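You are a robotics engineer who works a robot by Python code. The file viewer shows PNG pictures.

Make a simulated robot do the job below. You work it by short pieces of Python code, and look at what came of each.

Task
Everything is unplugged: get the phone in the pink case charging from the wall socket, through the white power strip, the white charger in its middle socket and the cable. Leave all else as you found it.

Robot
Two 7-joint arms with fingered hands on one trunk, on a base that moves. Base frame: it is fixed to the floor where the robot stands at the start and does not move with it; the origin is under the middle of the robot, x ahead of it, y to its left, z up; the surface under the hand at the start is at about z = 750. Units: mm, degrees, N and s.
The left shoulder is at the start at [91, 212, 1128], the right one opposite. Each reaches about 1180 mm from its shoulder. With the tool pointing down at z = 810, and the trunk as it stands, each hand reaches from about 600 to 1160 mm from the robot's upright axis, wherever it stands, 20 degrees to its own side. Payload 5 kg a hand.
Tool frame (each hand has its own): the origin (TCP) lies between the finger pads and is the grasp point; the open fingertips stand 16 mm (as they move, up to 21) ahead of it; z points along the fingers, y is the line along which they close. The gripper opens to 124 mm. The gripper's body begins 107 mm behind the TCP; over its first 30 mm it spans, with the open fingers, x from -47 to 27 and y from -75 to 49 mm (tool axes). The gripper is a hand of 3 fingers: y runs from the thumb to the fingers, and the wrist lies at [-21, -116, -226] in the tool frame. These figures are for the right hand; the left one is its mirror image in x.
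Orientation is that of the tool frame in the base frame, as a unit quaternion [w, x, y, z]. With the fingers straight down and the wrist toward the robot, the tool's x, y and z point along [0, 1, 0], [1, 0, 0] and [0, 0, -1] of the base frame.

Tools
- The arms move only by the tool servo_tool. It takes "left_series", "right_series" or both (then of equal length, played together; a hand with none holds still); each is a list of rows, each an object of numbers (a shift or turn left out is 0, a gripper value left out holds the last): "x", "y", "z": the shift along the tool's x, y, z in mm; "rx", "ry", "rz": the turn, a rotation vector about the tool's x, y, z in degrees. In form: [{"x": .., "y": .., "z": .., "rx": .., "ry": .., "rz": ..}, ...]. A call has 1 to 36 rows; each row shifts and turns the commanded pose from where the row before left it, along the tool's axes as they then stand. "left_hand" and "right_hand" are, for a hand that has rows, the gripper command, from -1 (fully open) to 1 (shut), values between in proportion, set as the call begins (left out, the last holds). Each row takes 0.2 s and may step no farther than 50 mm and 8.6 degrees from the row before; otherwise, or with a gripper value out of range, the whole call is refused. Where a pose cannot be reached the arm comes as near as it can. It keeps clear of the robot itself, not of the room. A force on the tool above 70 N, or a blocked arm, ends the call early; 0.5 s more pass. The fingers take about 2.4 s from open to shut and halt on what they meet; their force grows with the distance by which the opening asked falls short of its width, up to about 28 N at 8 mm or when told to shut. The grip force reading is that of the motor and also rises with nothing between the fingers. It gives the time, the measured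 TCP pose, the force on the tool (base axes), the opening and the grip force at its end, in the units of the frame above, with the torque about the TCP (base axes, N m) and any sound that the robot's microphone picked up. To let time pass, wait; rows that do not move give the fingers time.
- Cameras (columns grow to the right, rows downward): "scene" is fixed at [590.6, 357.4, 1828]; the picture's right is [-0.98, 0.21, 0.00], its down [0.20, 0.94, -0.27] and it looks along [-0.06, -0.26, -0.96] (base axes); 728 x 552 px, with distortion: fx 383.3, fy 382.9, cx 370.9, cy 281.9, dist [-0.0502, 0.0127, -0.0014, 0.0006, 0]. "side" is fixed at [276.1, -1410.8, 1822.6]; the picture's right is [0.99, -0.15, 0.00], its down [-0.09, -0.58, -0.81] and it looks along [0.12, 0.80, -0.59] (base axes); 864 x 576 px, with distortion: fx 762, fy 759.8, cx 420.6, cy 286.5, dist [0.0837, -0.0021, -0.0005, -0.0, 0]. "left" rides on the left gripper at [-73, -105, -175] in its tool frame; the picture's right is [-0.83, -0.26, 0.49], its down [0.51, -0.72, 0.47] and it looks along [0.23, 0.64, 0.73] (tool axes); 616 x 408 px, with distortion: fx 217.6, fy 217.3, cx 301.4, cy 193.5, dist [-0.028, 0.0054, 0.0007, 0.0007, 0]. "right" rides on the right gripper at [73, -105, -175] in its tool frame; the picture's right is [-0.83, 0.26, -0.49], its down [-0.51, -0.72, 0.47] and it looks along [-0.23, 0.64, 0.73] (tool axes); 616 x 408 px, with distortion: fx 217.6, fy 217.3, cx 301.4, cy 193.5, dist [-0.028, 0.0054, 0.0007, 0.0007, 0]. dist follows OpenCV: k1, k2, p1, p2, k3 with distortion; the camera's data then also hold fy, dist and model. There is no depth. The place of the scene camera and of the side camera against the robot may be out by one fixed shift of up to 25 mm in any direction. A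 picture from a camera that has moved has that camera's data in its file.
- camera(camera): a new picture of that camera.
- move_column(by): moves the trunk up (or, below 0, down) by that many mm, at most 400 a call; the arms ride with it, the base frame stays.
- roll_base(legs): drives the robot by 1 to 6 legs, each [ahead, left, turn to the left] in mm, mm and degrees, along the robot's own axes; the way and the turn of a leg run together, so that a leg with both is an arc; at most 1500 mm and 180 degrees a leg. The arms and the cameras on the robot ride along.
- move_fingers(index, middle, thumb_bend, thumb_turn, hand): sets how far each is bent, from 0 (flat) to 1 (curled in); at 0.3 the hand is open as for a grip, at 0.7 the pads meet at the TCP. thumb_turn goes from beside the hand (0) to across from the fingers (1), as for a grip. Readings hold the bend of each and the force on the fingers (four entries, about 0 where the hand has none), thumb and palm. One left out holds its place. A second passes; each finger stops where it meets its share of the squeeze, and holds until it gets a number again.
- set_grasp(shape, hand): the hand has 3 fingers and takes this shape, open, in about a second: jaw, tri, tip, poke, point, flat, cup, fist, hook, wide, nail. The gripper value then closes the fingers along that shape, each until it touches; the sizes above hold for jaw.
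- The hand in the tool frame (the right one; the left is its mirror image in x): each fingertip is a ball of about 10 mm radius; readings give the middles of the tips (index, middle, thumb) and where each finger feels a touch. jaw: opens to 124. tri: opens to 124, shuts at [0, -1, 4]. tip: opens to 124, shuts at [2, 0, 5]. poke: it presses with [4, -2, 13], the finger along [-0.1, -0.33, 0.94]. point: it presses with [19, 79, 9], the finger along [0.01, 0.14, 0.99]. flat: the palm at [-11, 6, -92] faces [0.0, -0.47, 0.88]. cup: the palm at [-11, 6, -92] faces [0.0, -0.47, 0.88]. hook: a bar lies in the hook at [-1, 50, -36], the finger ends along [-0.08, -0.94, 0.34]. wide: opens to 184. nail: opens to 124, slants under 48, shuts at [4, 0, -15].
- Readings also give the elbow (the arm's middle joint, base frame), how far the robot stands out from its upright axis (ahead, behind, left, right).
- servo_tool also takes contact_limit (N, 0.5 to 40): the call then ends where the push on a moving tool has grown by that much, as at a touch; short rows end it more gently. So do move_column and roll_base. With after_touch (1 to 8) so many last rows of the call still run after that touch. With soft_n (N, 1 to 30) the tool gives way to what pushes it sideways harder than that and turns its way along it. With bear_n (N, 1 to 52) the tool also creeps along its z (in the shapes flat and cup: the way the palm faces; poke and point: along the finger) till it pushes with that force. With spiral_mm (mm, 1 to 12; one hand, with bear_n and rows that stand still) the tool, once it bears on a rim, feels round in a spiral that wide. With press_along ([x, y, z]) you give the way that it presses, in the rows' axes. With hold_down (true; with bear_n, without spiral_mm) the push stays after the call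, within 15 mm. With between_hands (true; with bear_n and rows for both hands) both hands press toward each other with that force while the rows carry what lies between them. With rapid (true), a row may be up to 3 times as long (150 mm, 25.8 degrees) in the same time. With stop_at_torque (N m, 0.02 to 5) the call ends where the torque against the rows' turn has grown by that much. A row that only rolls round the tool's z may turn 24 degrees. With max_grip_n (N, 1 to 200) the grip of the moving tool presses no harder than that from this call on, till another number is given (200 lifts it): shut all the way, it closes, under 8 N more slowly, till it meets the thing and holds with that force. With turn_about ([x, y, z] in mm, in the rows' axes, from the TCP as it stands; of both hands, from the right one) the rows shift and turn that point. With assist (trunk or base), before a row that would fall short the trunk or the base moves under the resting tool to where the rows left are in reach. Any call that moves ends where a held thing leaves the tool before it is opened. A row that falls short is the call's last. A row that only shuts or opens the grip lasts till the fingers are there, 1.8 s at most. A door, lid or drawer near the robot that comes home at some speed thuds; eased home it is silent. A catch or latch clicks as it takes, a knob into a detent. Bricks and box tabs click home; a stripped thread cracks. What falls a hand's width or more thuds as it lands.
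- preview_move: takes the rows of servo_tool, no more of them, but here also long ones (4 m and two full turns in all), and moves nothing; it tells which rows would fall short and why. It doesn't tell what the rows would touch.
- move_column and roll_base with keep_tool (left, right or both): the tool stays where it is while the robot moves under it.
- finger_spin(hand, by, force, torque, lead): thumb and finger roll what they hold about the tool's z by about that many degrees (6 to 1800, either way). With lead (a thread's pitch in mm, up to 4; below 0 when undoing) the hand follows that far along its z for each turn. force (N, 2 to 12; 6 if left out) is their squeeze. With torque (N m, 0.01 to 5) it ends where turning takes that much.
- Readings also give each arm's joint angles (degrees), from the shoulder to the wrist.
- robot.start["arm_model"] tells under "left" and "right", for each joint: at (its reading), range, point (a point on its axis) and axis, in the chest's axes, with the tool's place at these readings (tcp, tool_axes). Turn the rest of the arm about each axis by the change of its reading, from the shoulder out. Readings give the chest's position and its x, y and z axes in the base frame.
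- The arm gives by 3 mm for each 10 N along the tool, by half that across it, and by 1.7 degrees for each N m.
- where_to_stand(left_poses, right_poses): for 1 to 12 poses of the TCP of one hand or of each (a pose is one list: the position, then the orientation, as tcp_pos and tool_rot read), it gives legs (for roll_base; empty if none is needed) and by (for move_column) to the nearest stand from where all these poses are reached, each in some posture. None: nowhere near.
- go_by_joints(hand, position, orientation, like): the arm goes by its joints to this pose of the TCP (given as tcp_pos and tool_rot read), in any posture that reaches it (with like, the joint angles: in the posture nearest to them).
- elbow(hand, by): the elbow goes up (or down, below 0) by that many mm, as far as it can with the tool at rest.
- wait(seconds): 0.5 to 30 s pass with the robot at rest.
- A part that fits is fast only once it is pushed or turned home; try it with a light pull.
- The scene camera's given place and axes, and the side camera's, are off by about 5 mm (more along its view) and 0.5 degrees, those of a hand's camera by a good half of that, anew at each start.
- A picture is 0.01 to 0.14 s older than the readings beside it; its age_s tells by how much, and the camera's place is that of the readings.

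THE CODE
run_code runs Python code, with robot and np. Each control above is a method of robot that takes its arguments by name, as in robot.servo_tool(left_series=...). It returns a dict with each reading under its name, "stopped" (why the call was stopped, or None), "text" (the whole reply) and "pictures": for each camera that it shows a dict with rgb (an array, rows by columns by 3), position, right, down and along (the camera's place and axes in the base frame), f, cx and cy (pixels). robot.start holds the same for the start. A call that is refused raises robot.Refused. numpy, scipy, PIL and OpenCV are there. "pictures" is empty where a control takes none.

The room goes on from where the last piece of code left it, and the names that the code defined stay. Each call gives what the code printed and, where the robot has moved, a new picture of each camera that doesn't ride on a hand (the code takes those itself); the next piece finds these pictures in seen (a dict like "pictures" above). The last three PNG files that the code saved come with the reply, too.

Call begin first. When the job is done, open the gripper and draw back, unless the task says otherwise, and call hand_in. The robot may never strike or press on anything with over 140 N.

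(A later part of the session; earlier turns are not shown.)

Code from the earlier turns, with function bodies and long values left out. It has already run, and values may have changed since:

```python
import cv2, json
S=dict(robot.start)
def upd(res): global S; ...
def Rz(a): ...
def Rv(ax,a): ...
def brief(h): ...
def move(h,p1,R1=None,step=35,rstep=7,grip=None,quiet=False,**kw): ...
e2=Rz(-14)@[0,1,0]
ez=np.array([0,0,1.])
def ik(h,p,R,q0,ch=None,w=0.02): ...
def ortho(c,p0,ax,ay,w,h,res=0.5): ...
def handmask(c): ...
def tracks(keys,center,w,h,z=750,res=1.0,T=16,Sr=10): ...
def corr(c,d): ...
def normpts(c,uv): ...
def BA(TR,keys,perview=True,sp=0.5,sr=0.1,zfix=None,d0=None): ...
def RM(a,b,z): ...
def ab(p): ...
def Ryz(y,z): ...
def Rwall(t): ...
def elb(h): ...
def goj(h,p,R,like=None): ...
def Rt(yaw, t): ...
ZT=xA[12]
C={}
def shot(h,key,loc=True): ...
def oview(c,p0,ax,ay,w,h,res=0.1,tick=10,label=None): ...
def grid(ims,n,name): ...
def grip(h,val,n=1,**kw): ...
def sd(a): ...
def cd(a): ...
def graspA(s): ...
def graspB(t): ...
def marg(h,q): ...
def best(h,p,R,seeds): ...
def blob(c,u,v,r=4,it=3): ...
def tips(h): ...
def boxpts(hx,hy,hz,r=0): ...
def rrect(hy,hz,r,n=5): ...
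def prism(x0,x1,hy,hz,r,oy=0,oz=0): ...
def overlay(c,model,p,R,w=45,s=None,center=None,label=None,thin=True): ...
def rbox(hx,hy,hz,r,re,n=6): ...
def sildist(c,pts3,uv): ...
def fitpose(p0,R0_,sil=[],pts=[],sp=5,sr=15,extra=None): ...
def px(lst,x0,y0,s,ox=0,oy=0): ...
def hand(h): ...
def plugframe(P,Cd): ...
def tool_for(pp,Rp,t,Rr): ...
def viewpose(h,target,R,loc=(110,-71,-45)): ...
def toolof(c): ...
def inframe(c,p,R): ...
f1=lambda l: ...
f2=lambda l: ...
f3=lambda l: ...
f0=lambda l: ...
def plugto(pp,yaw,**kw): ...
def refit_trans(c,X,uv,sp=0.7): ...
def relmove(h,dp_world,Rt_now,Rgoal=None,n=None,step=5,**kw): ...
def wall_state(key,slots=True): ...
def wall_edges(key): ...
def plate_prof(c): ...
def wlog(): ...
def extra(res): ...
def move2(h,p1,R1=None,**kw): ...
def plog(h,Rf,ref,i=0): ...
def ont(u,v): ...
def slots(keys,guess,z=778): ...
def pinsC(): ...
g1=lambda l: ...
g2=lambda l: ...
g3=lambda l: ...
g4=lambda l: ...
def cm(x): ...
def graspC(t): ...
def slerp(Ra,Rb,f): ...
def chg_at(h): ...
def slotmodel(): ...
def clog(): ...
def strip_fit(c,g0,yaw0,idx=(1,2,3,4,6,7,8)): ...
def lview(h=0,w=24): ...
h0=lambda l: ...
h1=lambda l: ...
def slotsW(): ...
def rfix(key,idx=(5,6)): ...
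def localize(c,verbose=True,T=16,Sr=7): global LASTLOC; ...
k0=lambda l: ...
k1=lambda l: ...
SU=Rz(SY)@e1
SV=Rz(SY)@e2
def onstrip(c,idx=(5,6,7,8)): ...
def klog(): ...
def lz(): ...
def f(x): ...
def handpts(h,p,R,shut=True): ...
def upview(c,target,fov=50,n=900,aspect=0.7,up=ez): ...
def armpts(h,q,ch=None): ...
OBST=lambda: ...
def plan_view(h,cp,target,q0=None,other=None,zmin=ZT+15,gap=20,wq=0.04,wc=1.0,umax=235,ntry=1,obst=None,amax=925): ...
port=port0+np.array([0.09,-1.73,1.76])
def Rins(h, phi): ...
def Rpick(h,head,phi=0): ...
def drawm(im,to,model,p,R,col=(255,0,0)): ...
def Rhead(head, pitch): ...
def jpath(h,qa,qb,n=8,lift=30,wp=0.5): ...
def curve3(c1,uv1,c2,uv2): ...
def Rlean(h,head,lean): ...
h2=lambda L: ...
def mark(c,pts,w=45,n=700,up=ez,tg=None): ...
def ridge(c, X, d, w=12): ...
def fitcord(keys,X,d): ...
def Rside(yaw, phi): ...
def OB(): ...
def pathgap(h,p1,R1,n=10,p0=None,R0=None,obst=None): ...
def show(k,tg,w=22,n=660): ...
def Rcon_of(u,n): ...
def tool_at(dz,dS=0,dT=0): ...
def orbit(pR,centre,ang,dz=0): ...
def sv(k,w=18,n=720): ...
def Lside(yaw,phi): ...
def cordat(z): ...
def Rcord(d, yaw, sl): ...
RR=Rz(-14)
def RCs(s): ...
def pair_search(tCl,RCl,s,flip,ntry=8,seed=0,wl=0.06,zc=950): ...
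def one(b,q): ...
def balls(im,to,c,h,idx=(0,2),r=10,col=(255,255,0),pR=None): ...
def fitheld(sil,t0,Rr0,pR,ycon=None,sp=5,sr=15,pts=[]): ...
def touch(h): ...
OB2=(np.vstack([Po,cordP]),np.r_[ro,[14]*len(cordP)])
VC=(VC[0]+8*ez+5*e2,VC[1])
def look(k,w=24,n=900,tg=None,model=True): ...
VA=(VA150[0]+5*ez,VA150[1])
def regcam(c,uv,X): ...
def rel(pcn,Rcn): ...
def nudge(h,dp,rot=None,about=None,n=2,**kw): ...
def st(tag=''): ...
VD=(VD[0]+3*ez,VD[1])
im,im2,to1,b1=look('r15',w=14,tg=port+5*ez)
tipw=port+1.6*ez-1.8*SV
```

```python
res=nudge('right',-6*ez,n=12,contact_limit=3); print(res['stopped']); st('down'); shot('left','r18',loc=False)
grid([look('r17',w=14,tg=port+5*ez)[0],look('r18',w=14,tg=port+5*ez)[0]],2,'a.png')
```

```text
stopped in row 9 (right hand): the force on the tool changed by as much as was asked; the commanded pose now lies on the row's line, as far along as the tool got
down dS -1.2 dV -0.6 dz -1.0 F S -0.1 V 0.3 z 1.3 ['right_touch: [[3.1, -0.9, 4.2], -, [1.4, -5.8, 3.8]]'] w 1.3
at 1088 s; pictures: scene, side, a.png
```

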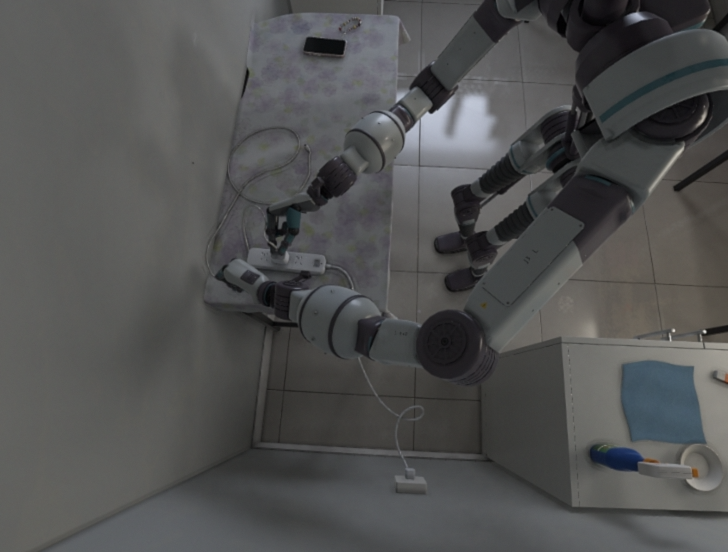

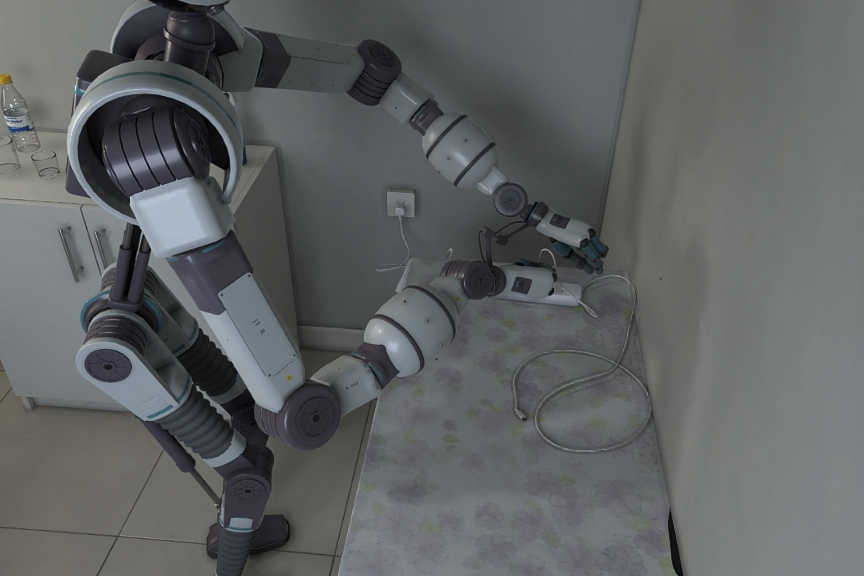

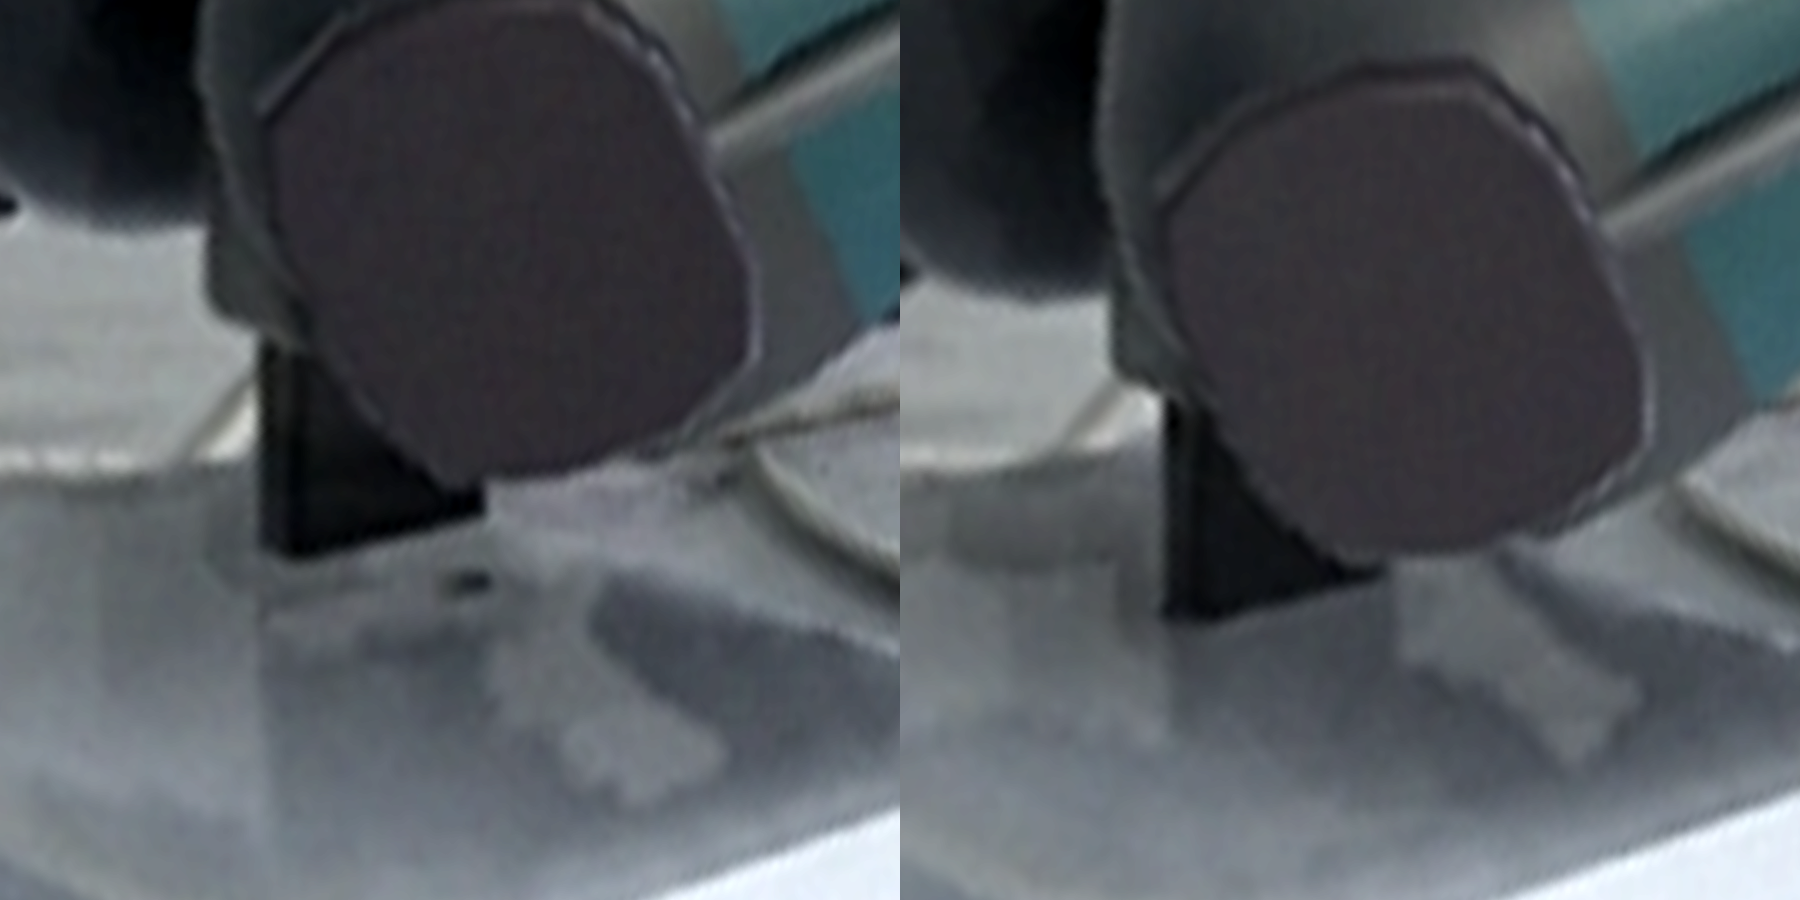

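```python
for i in range(3):
    res=nudge('right',-1.3*ez,n=2); st('push%d'%i); shot('left','r19_%d'%i,loc=False)
    if S['right_mean force'][2]>5.5: break
grid([look('r19_%d'%j,w=14,n=600,tg=port+5*ez)[0] for j in range(i+1)],3,'a.png')
```

```text
push0 dS -0.7 dV -1.9 dz -2.3 F S -0.3 V 0.4 z 2.7 ['right_touch: [[3.3, -1.1, 4.3], -, [0.6, -5.3, 4.1]]'] w 1.4
push1 dS 0.3 dV 0.0 dz -3.1 F S 0.1 V 0.6 z 4.3 ['right_touch: [[3.2, -0.7, 4.1], -, [0.7, -6.0, 3.3]]'] w 1.4
push2 dS -0.6 dV -0.7 dz -3.2 F S 0.4 V 1.1 z 5.5 ['right_touch: [[3.4, -0.2, 4.0], -, [0.6, -6.7, 3.8]]'] w 1.4
at 1096 s; pictures: scene, side, a.png
```

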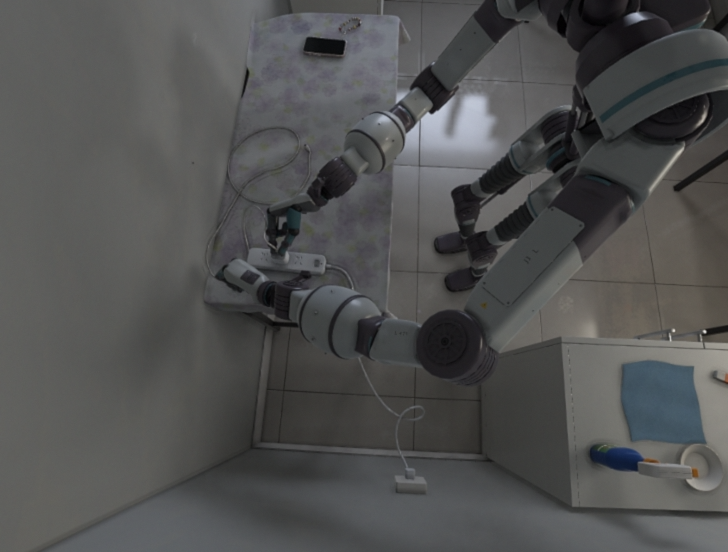

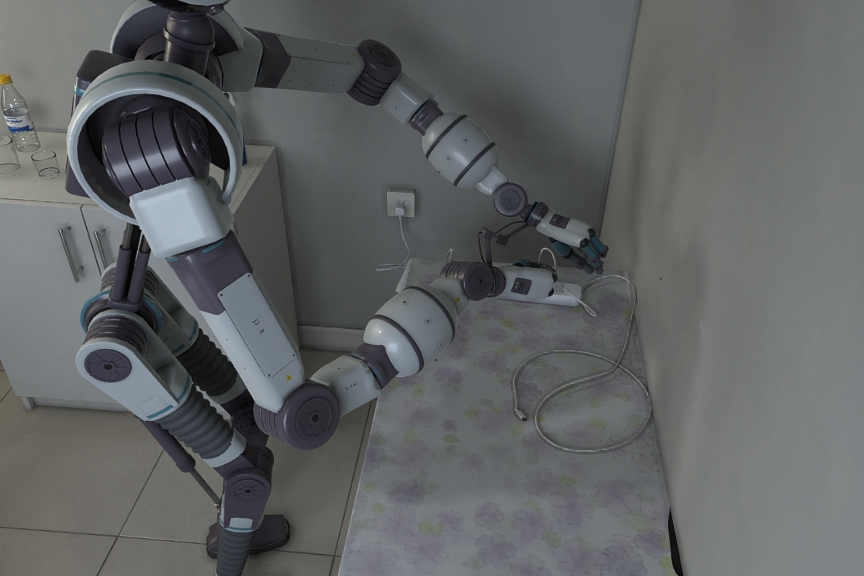

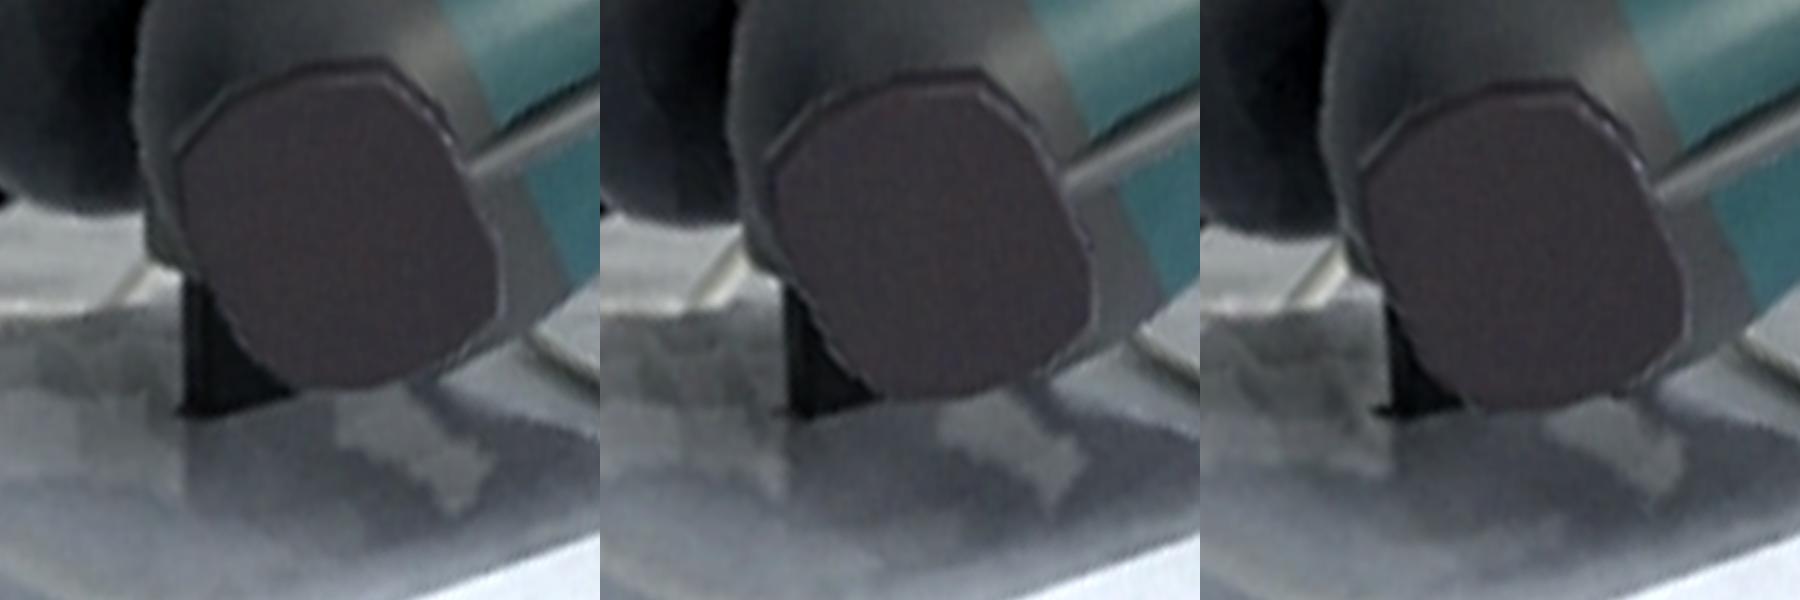

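```python
ims=[]
for k in ('r17','r18','r19_0','r19_1','r19_2'):
    im,to,b=upview(C[k],port+4*ez+3*SV,8,n=600,aspect=1.0)
    for x in range(100,600,50): cv2.line(im,(x,570),(x,600),(255,255,0),1)
    for y in range(50,600,50): cv2.line(im,(0,y),(25,y),(255,255,0),1)
    ims.append(im)
grid(ims,3,'a.png')
```

```text
at 1096 s; pictures: a.png
```

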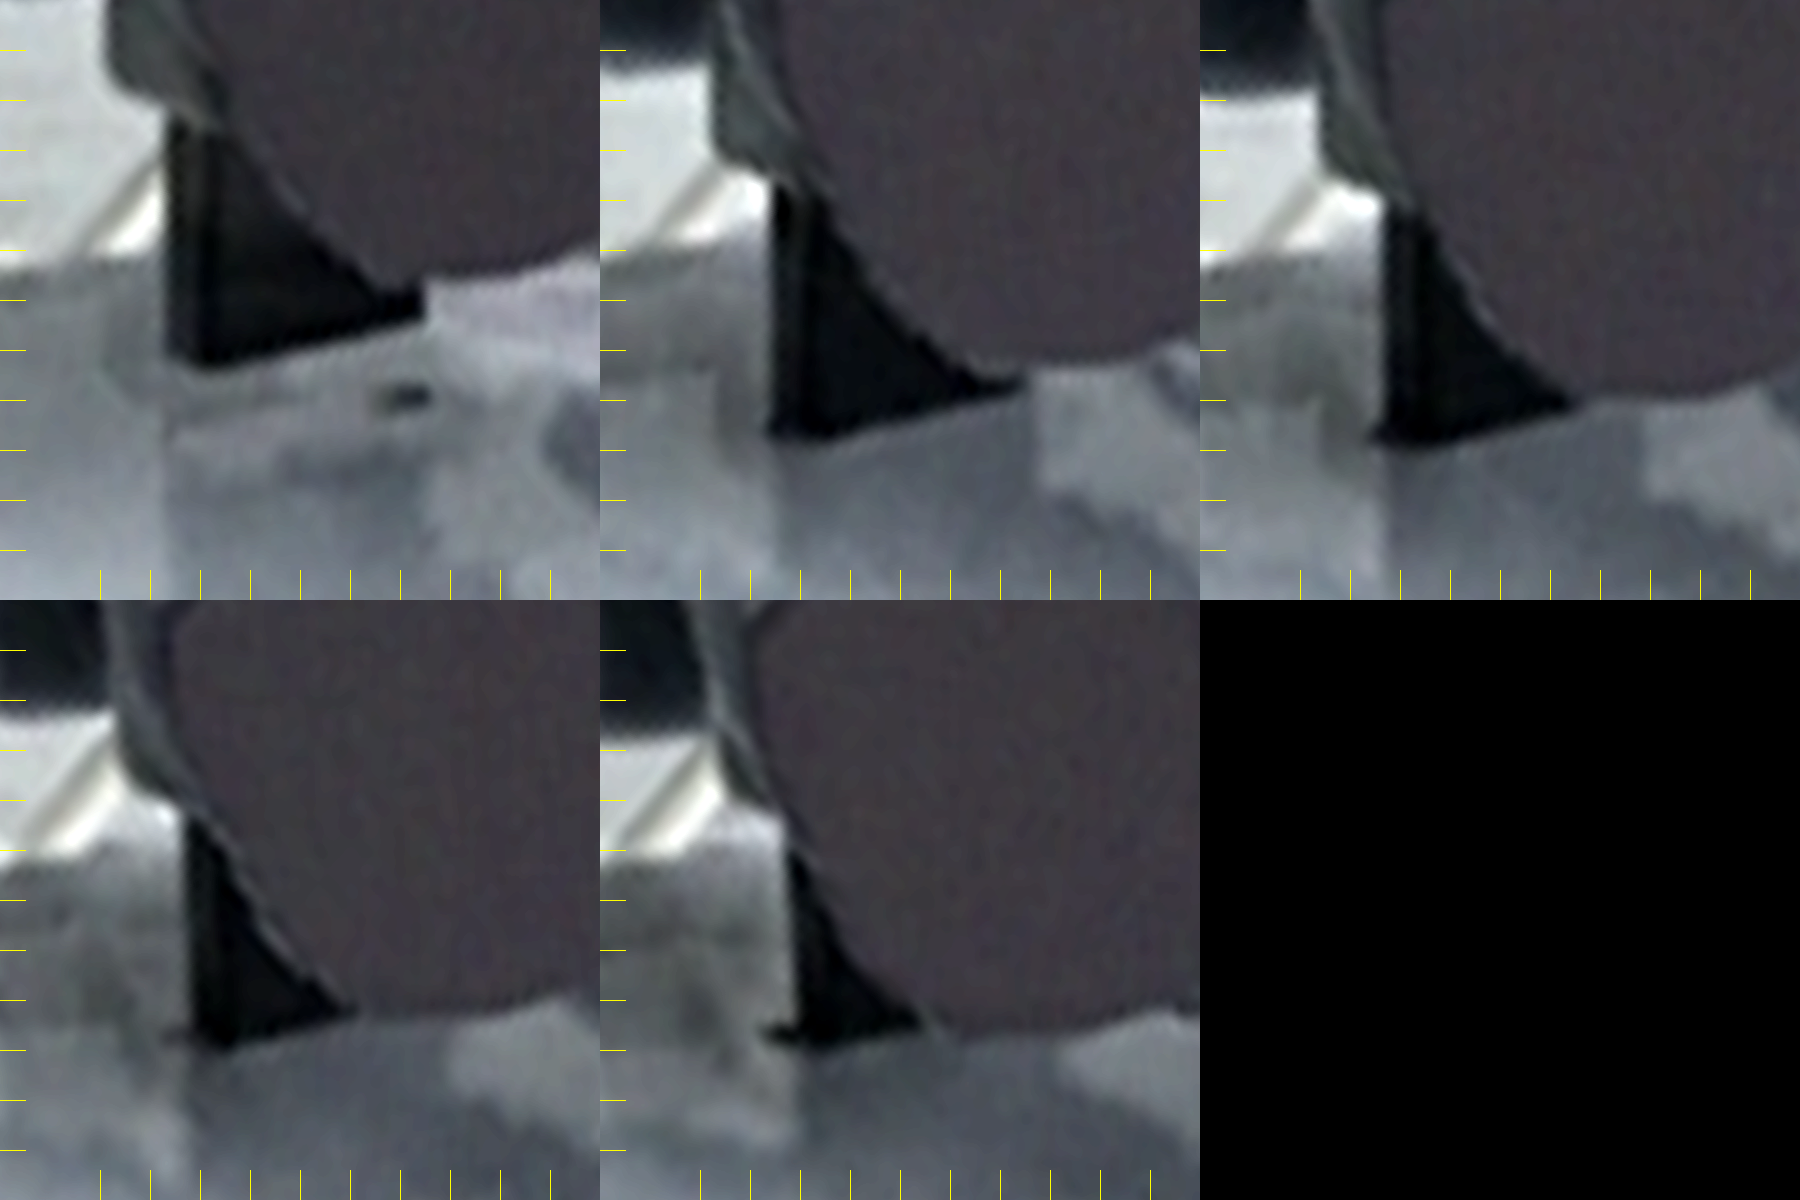

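```python
def zv(k):
    im,to,b=upview(C[k],port+4*ez+3*SV,8,n=600,aspect=1.0)
    for x in range(100,600,50): cv2.line(im,(x,570),(x,600),(255,255,0),1)
    for y in range(50,600,50): cv2.line(im,(0,y),(25,y),(255,255,0),1)
    return im
nudge('right',3.0*ez,n=2); st('ease'); shot('left','s0',loc=False)
nudge('right',np.zeros(3),Rv(SU,3),port+18*ez,n=3); st('swing'); shot('left','s1',loc=False)
nudge('right',0.7*SV,n=2); st('slide'); shot('left','s2',loc=False)
grid([zv(k) for k in ('s0','s1','s2')],3,'a.png')
```

```text
ease dS 0.8 dV -0.8 dz -3.9 F S 0.3 V -0.1 z 1.1 ['right_touch: [[3.0, -1.5, 4.1], -, [1.0, -5.6, 4.0]]'] w 1.4
swing dS 0.6 dV -0.6 dz -3.9 F S -0.0 V -0.2 z 1.2 ['right_touch: [[2.7, -1.3, 3.4], -, [0.8, -6.5, 3.5]]'] w 1.4
slide dS 0.6 dV -0.5 dz -4.0 F S -0.2 V 0.1 z 1.5 ['right_touch: [[3.3, -1.8, 4.5], -, [0.8, -5.7, 3.9]]'] w 1.4
at 1101 s; pictures: scene, side, a.png
```

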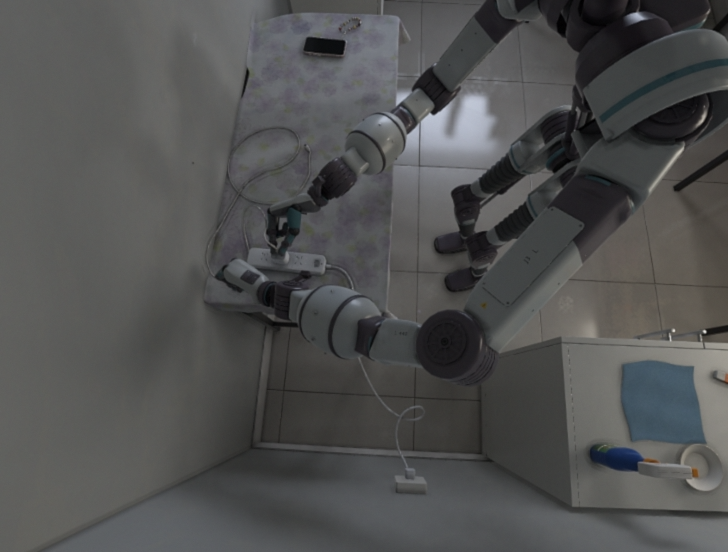

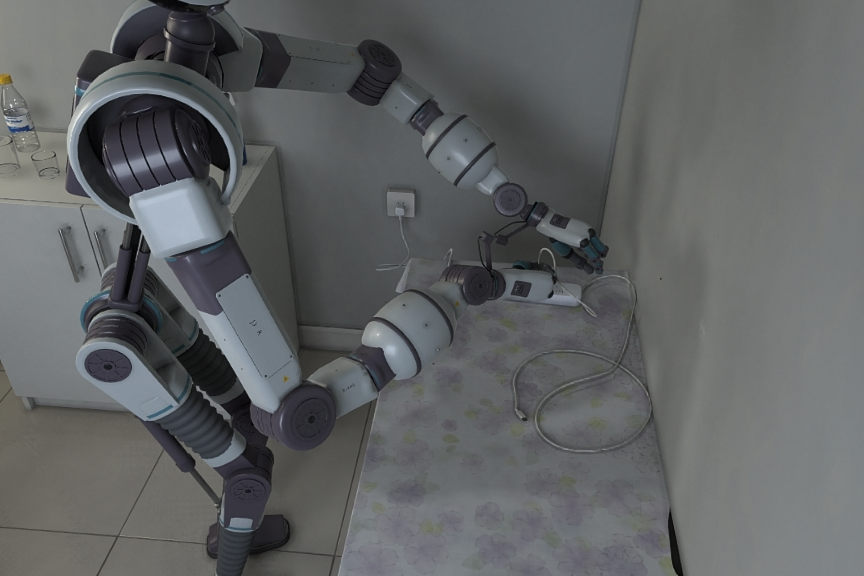

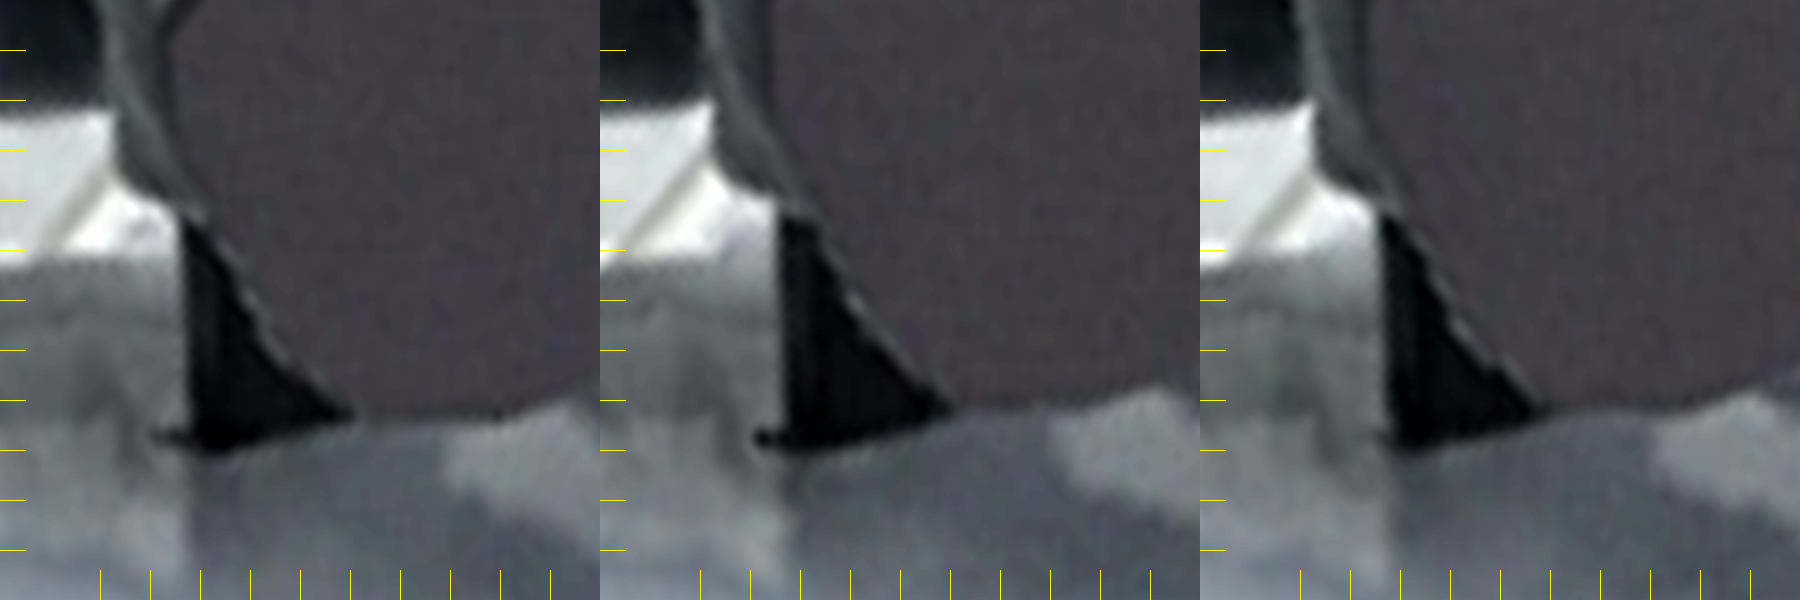

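```python
move('left',VD[0]+45*ez+10*e2,VD[1],quiet=True); 
res=upd(robot.elbow(hand='left',by=-120)); brief('left')
move('left',VA[0]+40*ez,VA[1],quiet=True); move('left',*VA); st('side'); shot('left','s3',loc=False)
grid([look('r14',w=12,n=600,tg=port+4*ez)[0],look('r13',w=12,n=600,tg=port+4*ez)[0],look('s3',w=12,n=600,tg=port+4*ez)[0]],3,'a.png')
```

```text
left t 1105.2 p [906.7   2.2 830.5] y [ 0.55 -0.68  0.48] z [ 0.57 -0.11 -0.81] F [-0.4, 0.9, 1.3] w 6.7 g 0.1 J [82.6, 41.3, -90.9, 77.0, 155.5, 6.5, -99.4] el [391.0, 349.4, 1142.4] stop None
left t 1108.1 p [903.5 -66.9 813.9] y [-0.1  -0.9   0.41] z [ 0.43 -0.42 -0.8 ] F [0.8, -0.1, 1.0] w 6.7 g 0.2 J [77.1, 26.5, -70.1, 48.1, 138.5, -49.6, -119.4] el [430.4, 245.1, 1087.4] stop None
   err [ 0.14  0.34 -0.35] 0.28
side dS 0.5 dV -0.8 dz -1.2 F S 0.0 V 0.3 z 1.2 ['right_touch: [[2.9, -0.9, 3.5], -, [0.3, -6.2, 4.2]]'] w 1.4
at 1109 s; pictures: scene, side, a.png
```

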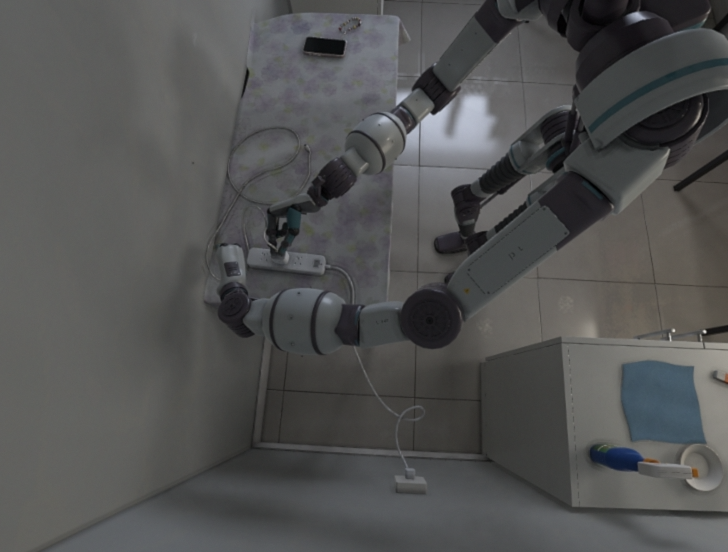

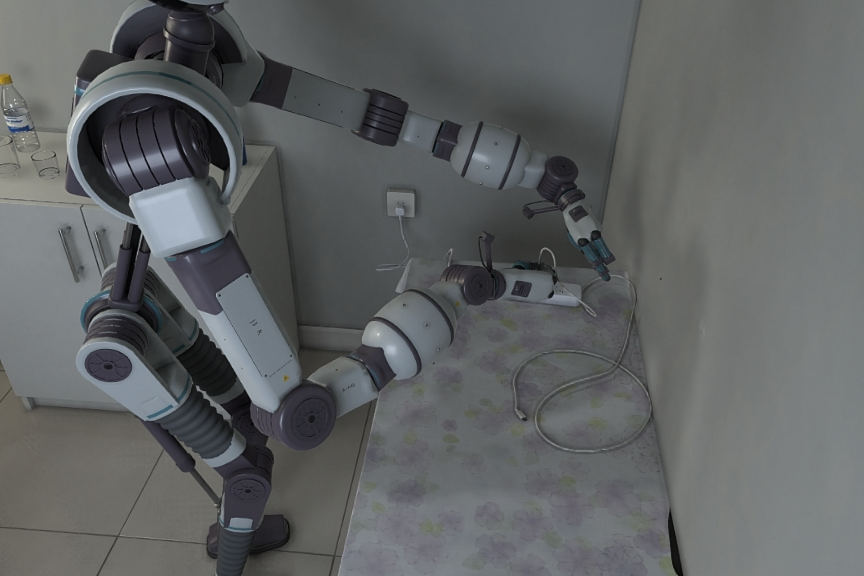

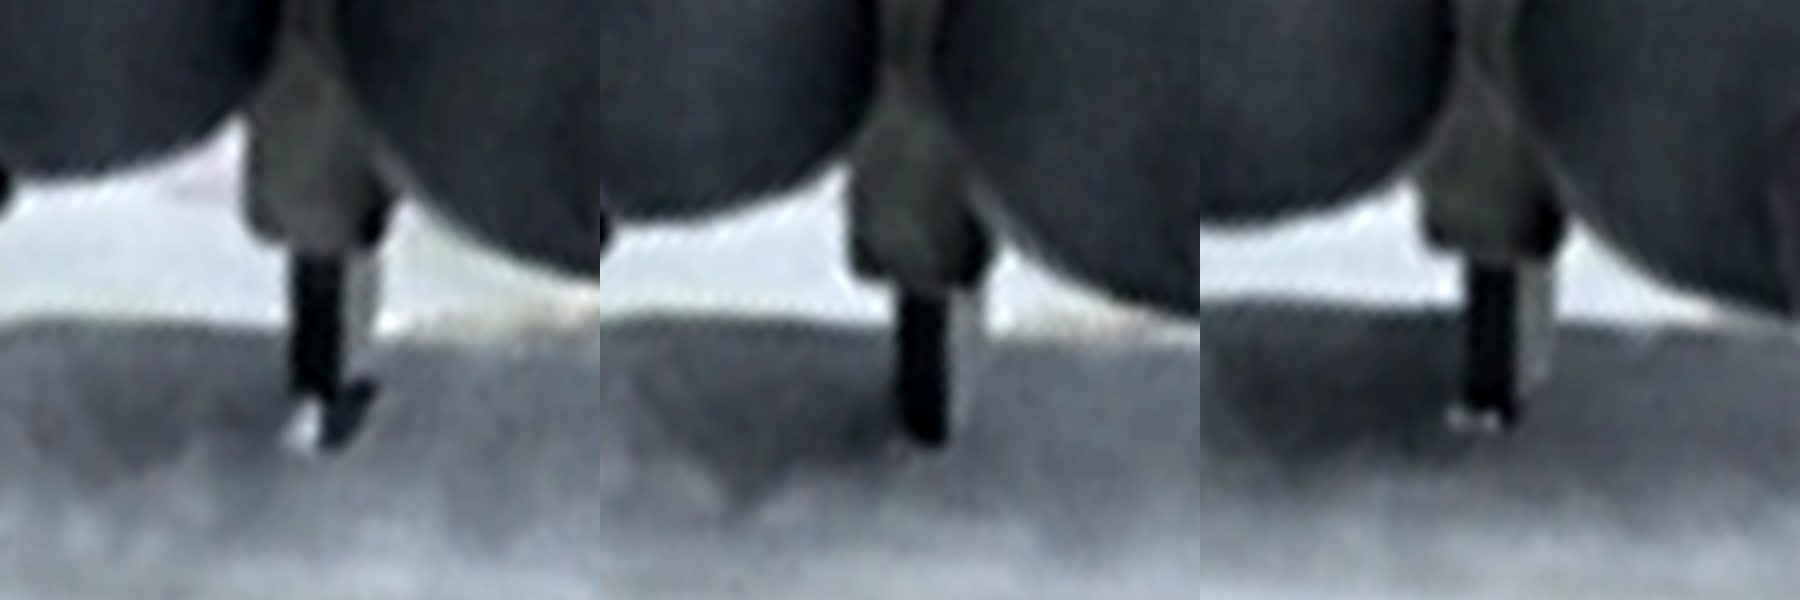

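```python
nudge('right',3.0*ez,n=2)
tipw=port+2.0*ez-0.6*SV
nudge('right',-0.7*SV+0.25*SU,Rv(SU,-8)@Rz(2.5),tipw,n=6); st('tilt'); shot('left','s4',loc=False)
def zs(k,w=10,n=600):
    im,to,b=upview(C[k],port+4*ez,w,n=n,aspect=1.0)
    for x in range(100,n,50): cv2.line(im,(x,n-30),(x,n),(255,255,0),1)
    for y in range(50,n,50): cv2.line(im,(0,y),(25,y),(255,255,0),1)
    return im
grid([zs('s3'),zs('s4')],2,'a.png')
```

```text
tilt dS 1.3 dV 2.7 dz 0.1 F S 0.1 V -0.4 z -0.0 ['right_touch: [[2.6, -1.0, 4.3], -, [0.4, -6.2, 3.0]]'] w 1.4
at 1115 s; pictures: scene, side, a.png
```

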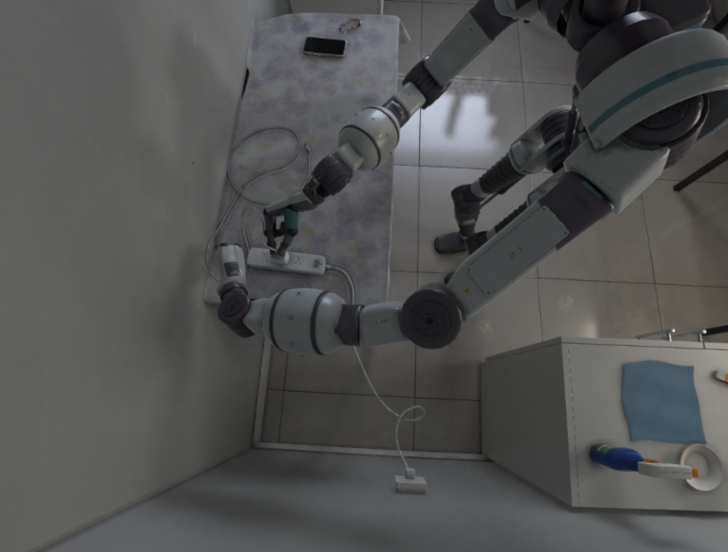

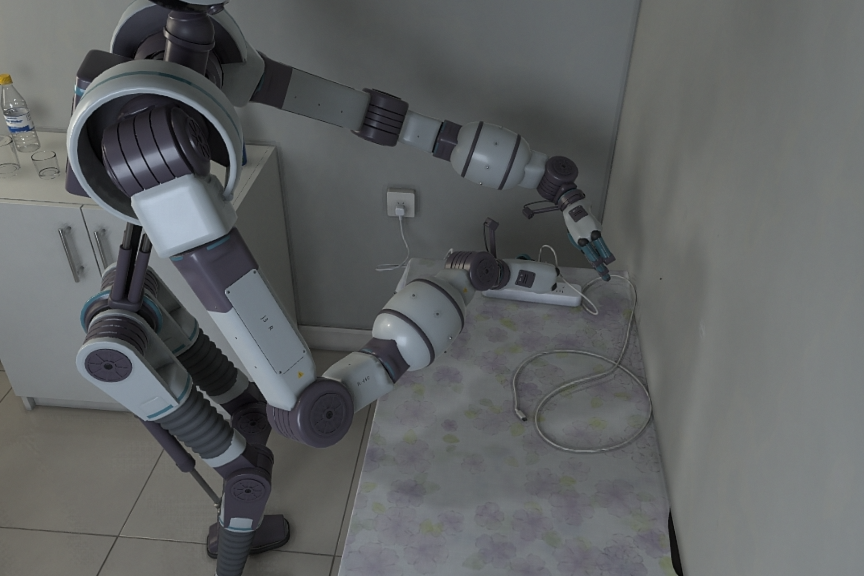

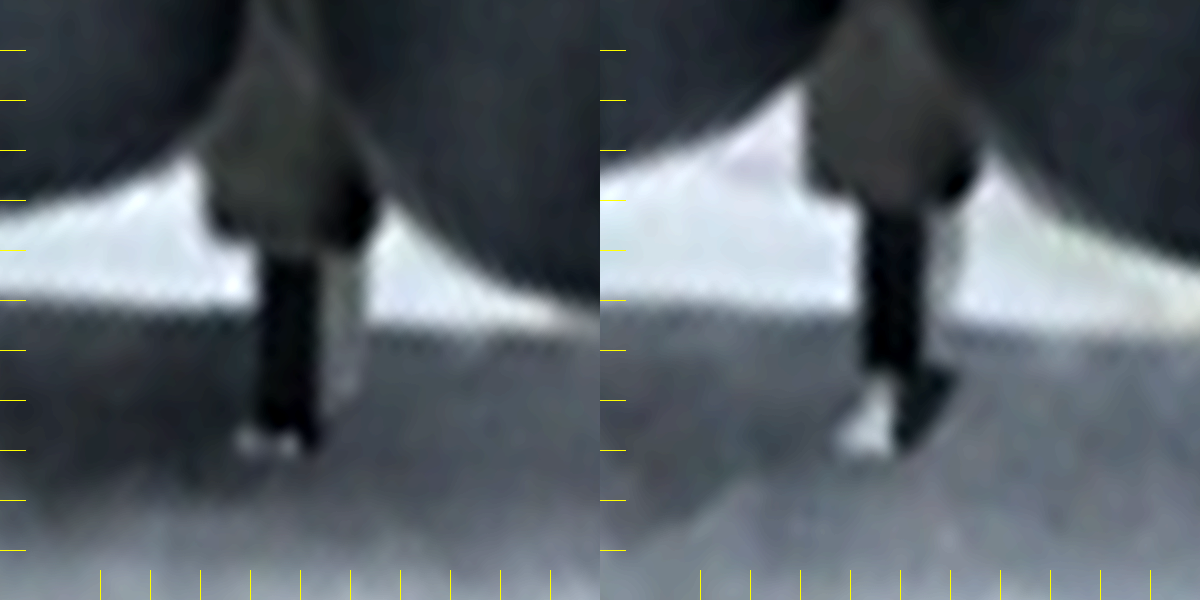

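```python
res=nudge('right',-4.5*ez+0.5*SU,n=12,contact_limit=1.8); print(res['stopped']); st('dip'); shot('left','s5',loc=False)
grid([zs('s4'),zs('s5')],2,'a.png')
```

```text
stopped in row 10 (right hand): the force on the tool changed by as much as was asked; the commanded pose now lies on the row's line, as far along as the tool got
dip dS 1.1 dV 2.2 dz -1.5 F S 0.0 V -0.1 z 0.8 ['right_touch: [[2.8, -1.4, 3.8], -, [0.1, -5.1, 4.2]]'] w 1.4
at 1118 s; pictures: scene, side, a.png
```

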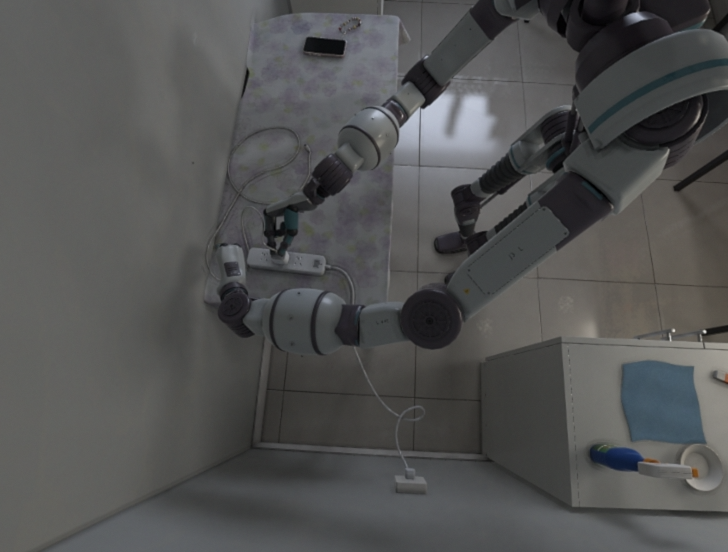

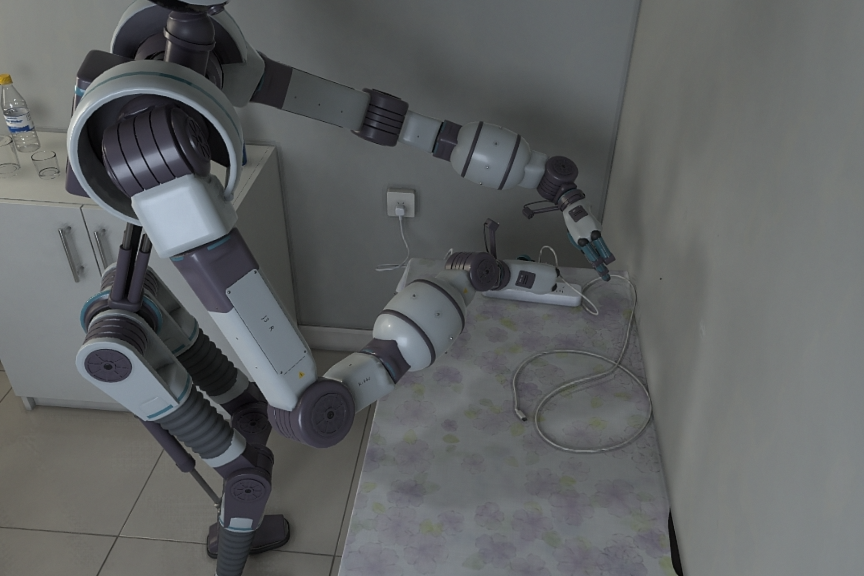

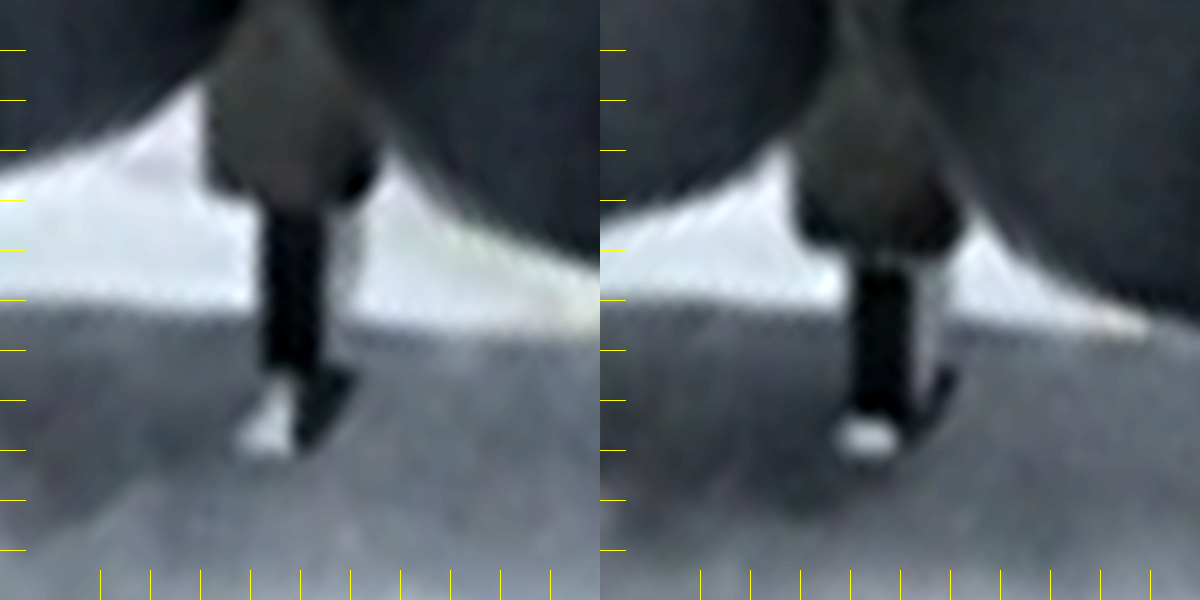

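```python
VBs={}
for d_ in ([-80,15,15.],[-95,15,17.],[-75,35,14.]):
    VBs[tuple(d_)]=plan_view('left',port+RR@np.array(d_),port+3*ez,q0=[45,29,-36,88,13,-26,5],ntry=3,obst=OB2,wq=0.06,gap=12,zmin=ZT+12)
```

```text
left cost 1 camerr [0. 0. 0.] tcp [858. 214. 786.] q [ 41.  21. -27.  81.   8. -17.   7.] gap 22 zmin 764 el [186. 270. 905.] uv [367. 140.]
left cost 1 camerr [0. 0. 0.] tcp [847. 211. 801.] q [ 39.  21. -26.  84.   7. -15.   6.] gap 26 zmin 779 el [169. 271. 899.] uv [367. 156.]
left cost 0 camerr [-0. -0.  0.] tcp [865. 228. 783.] q [ 47.  26. -37.  80.  10. -21.   3.] gap 30 zmin 761 el [209. 315. 940.] uv [373.  78.]
at 1118 s; pictures: none, as the robot has not moved
```

```python
VB2=VBs[(-80,15,15.)][:2]; VB2=(VB2[0]+2*ez,VB2[1])
move('left',VA[0]+40*ez,VA[1],quiet=True); move('left',VC[0]+40*ez+10*e2,VC[1]); 
pathgap('left',VB2[0]+25*ez+15*e2,VB2[1],obst=OB2)
move('left',VB2[0]+25*ez+15*e2,VB2[1]); pathgap('left',*VB2,obst=OB2); move('left',*VB2,contact_limit=4); st('front'); shot('left','s6',loc=False)
grid([zs('s6',w=12,n=900),look('s6',w=12,tg=port+4*ez,model=False)[1]],2,'a.png')
```

```text
left t 1121.3 p [901.6  12.6 836.3] y [ 0.54 -0.76  0.37] z [ 0.53 -0.03 -0.85] F [-0.3, -0.1, -0.5] w 6.7 g 0.2 J [100.1, 39.0, -116.5, 78.3, 141.6, 9.3, -73.9] el [432.2, 338.3, 1234.1] stop None
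   err [0.53 2.63 0.81] 0.25
path gap 29 zmin 791 amax 905 rot 28
left t 1123.6 p [888.3  14.  811.2] y [ 0.69 -0.37  0.61] z [ 0.65 -0.04 -0.76] F [-0.2, 0.0, 0.4] w 6.7 g 0.1 J [88.9, 39.8, -109.3, 83.1, 142.2, 37.4, -64.8] el [408.4, 343.9, 1165.4] stop None
   err [ 0.31 -0.59 -1.93] 0.35
path gap 21 zmin 766 amax 883 rot 0
left t 1125.3 p [884.    0.1 789.4] y [ 0.69 -0.39  0.61] z [ 0.65 -0.04 -0.76] F [-0.2, 0.0, 0.5] w 6.7 g 0.1 J [86.9, 38.1, -109.1, 81.5, 140.6, 38.2, -64.3] el [411.0, 333.4, 1149.8] stop None
   err [-0.37  0.06  1.27] 0.55
front dS 1.1 dV 2.2 dz -1.7 F S -0.3 V -0.0 z -0.0 ['right_touch: [[2.6, -1.2, 3.5], -, [0.5, -6.1, 4.0]]'] w 1.4
at 1126 s; pictures: scene, side, a.png
```

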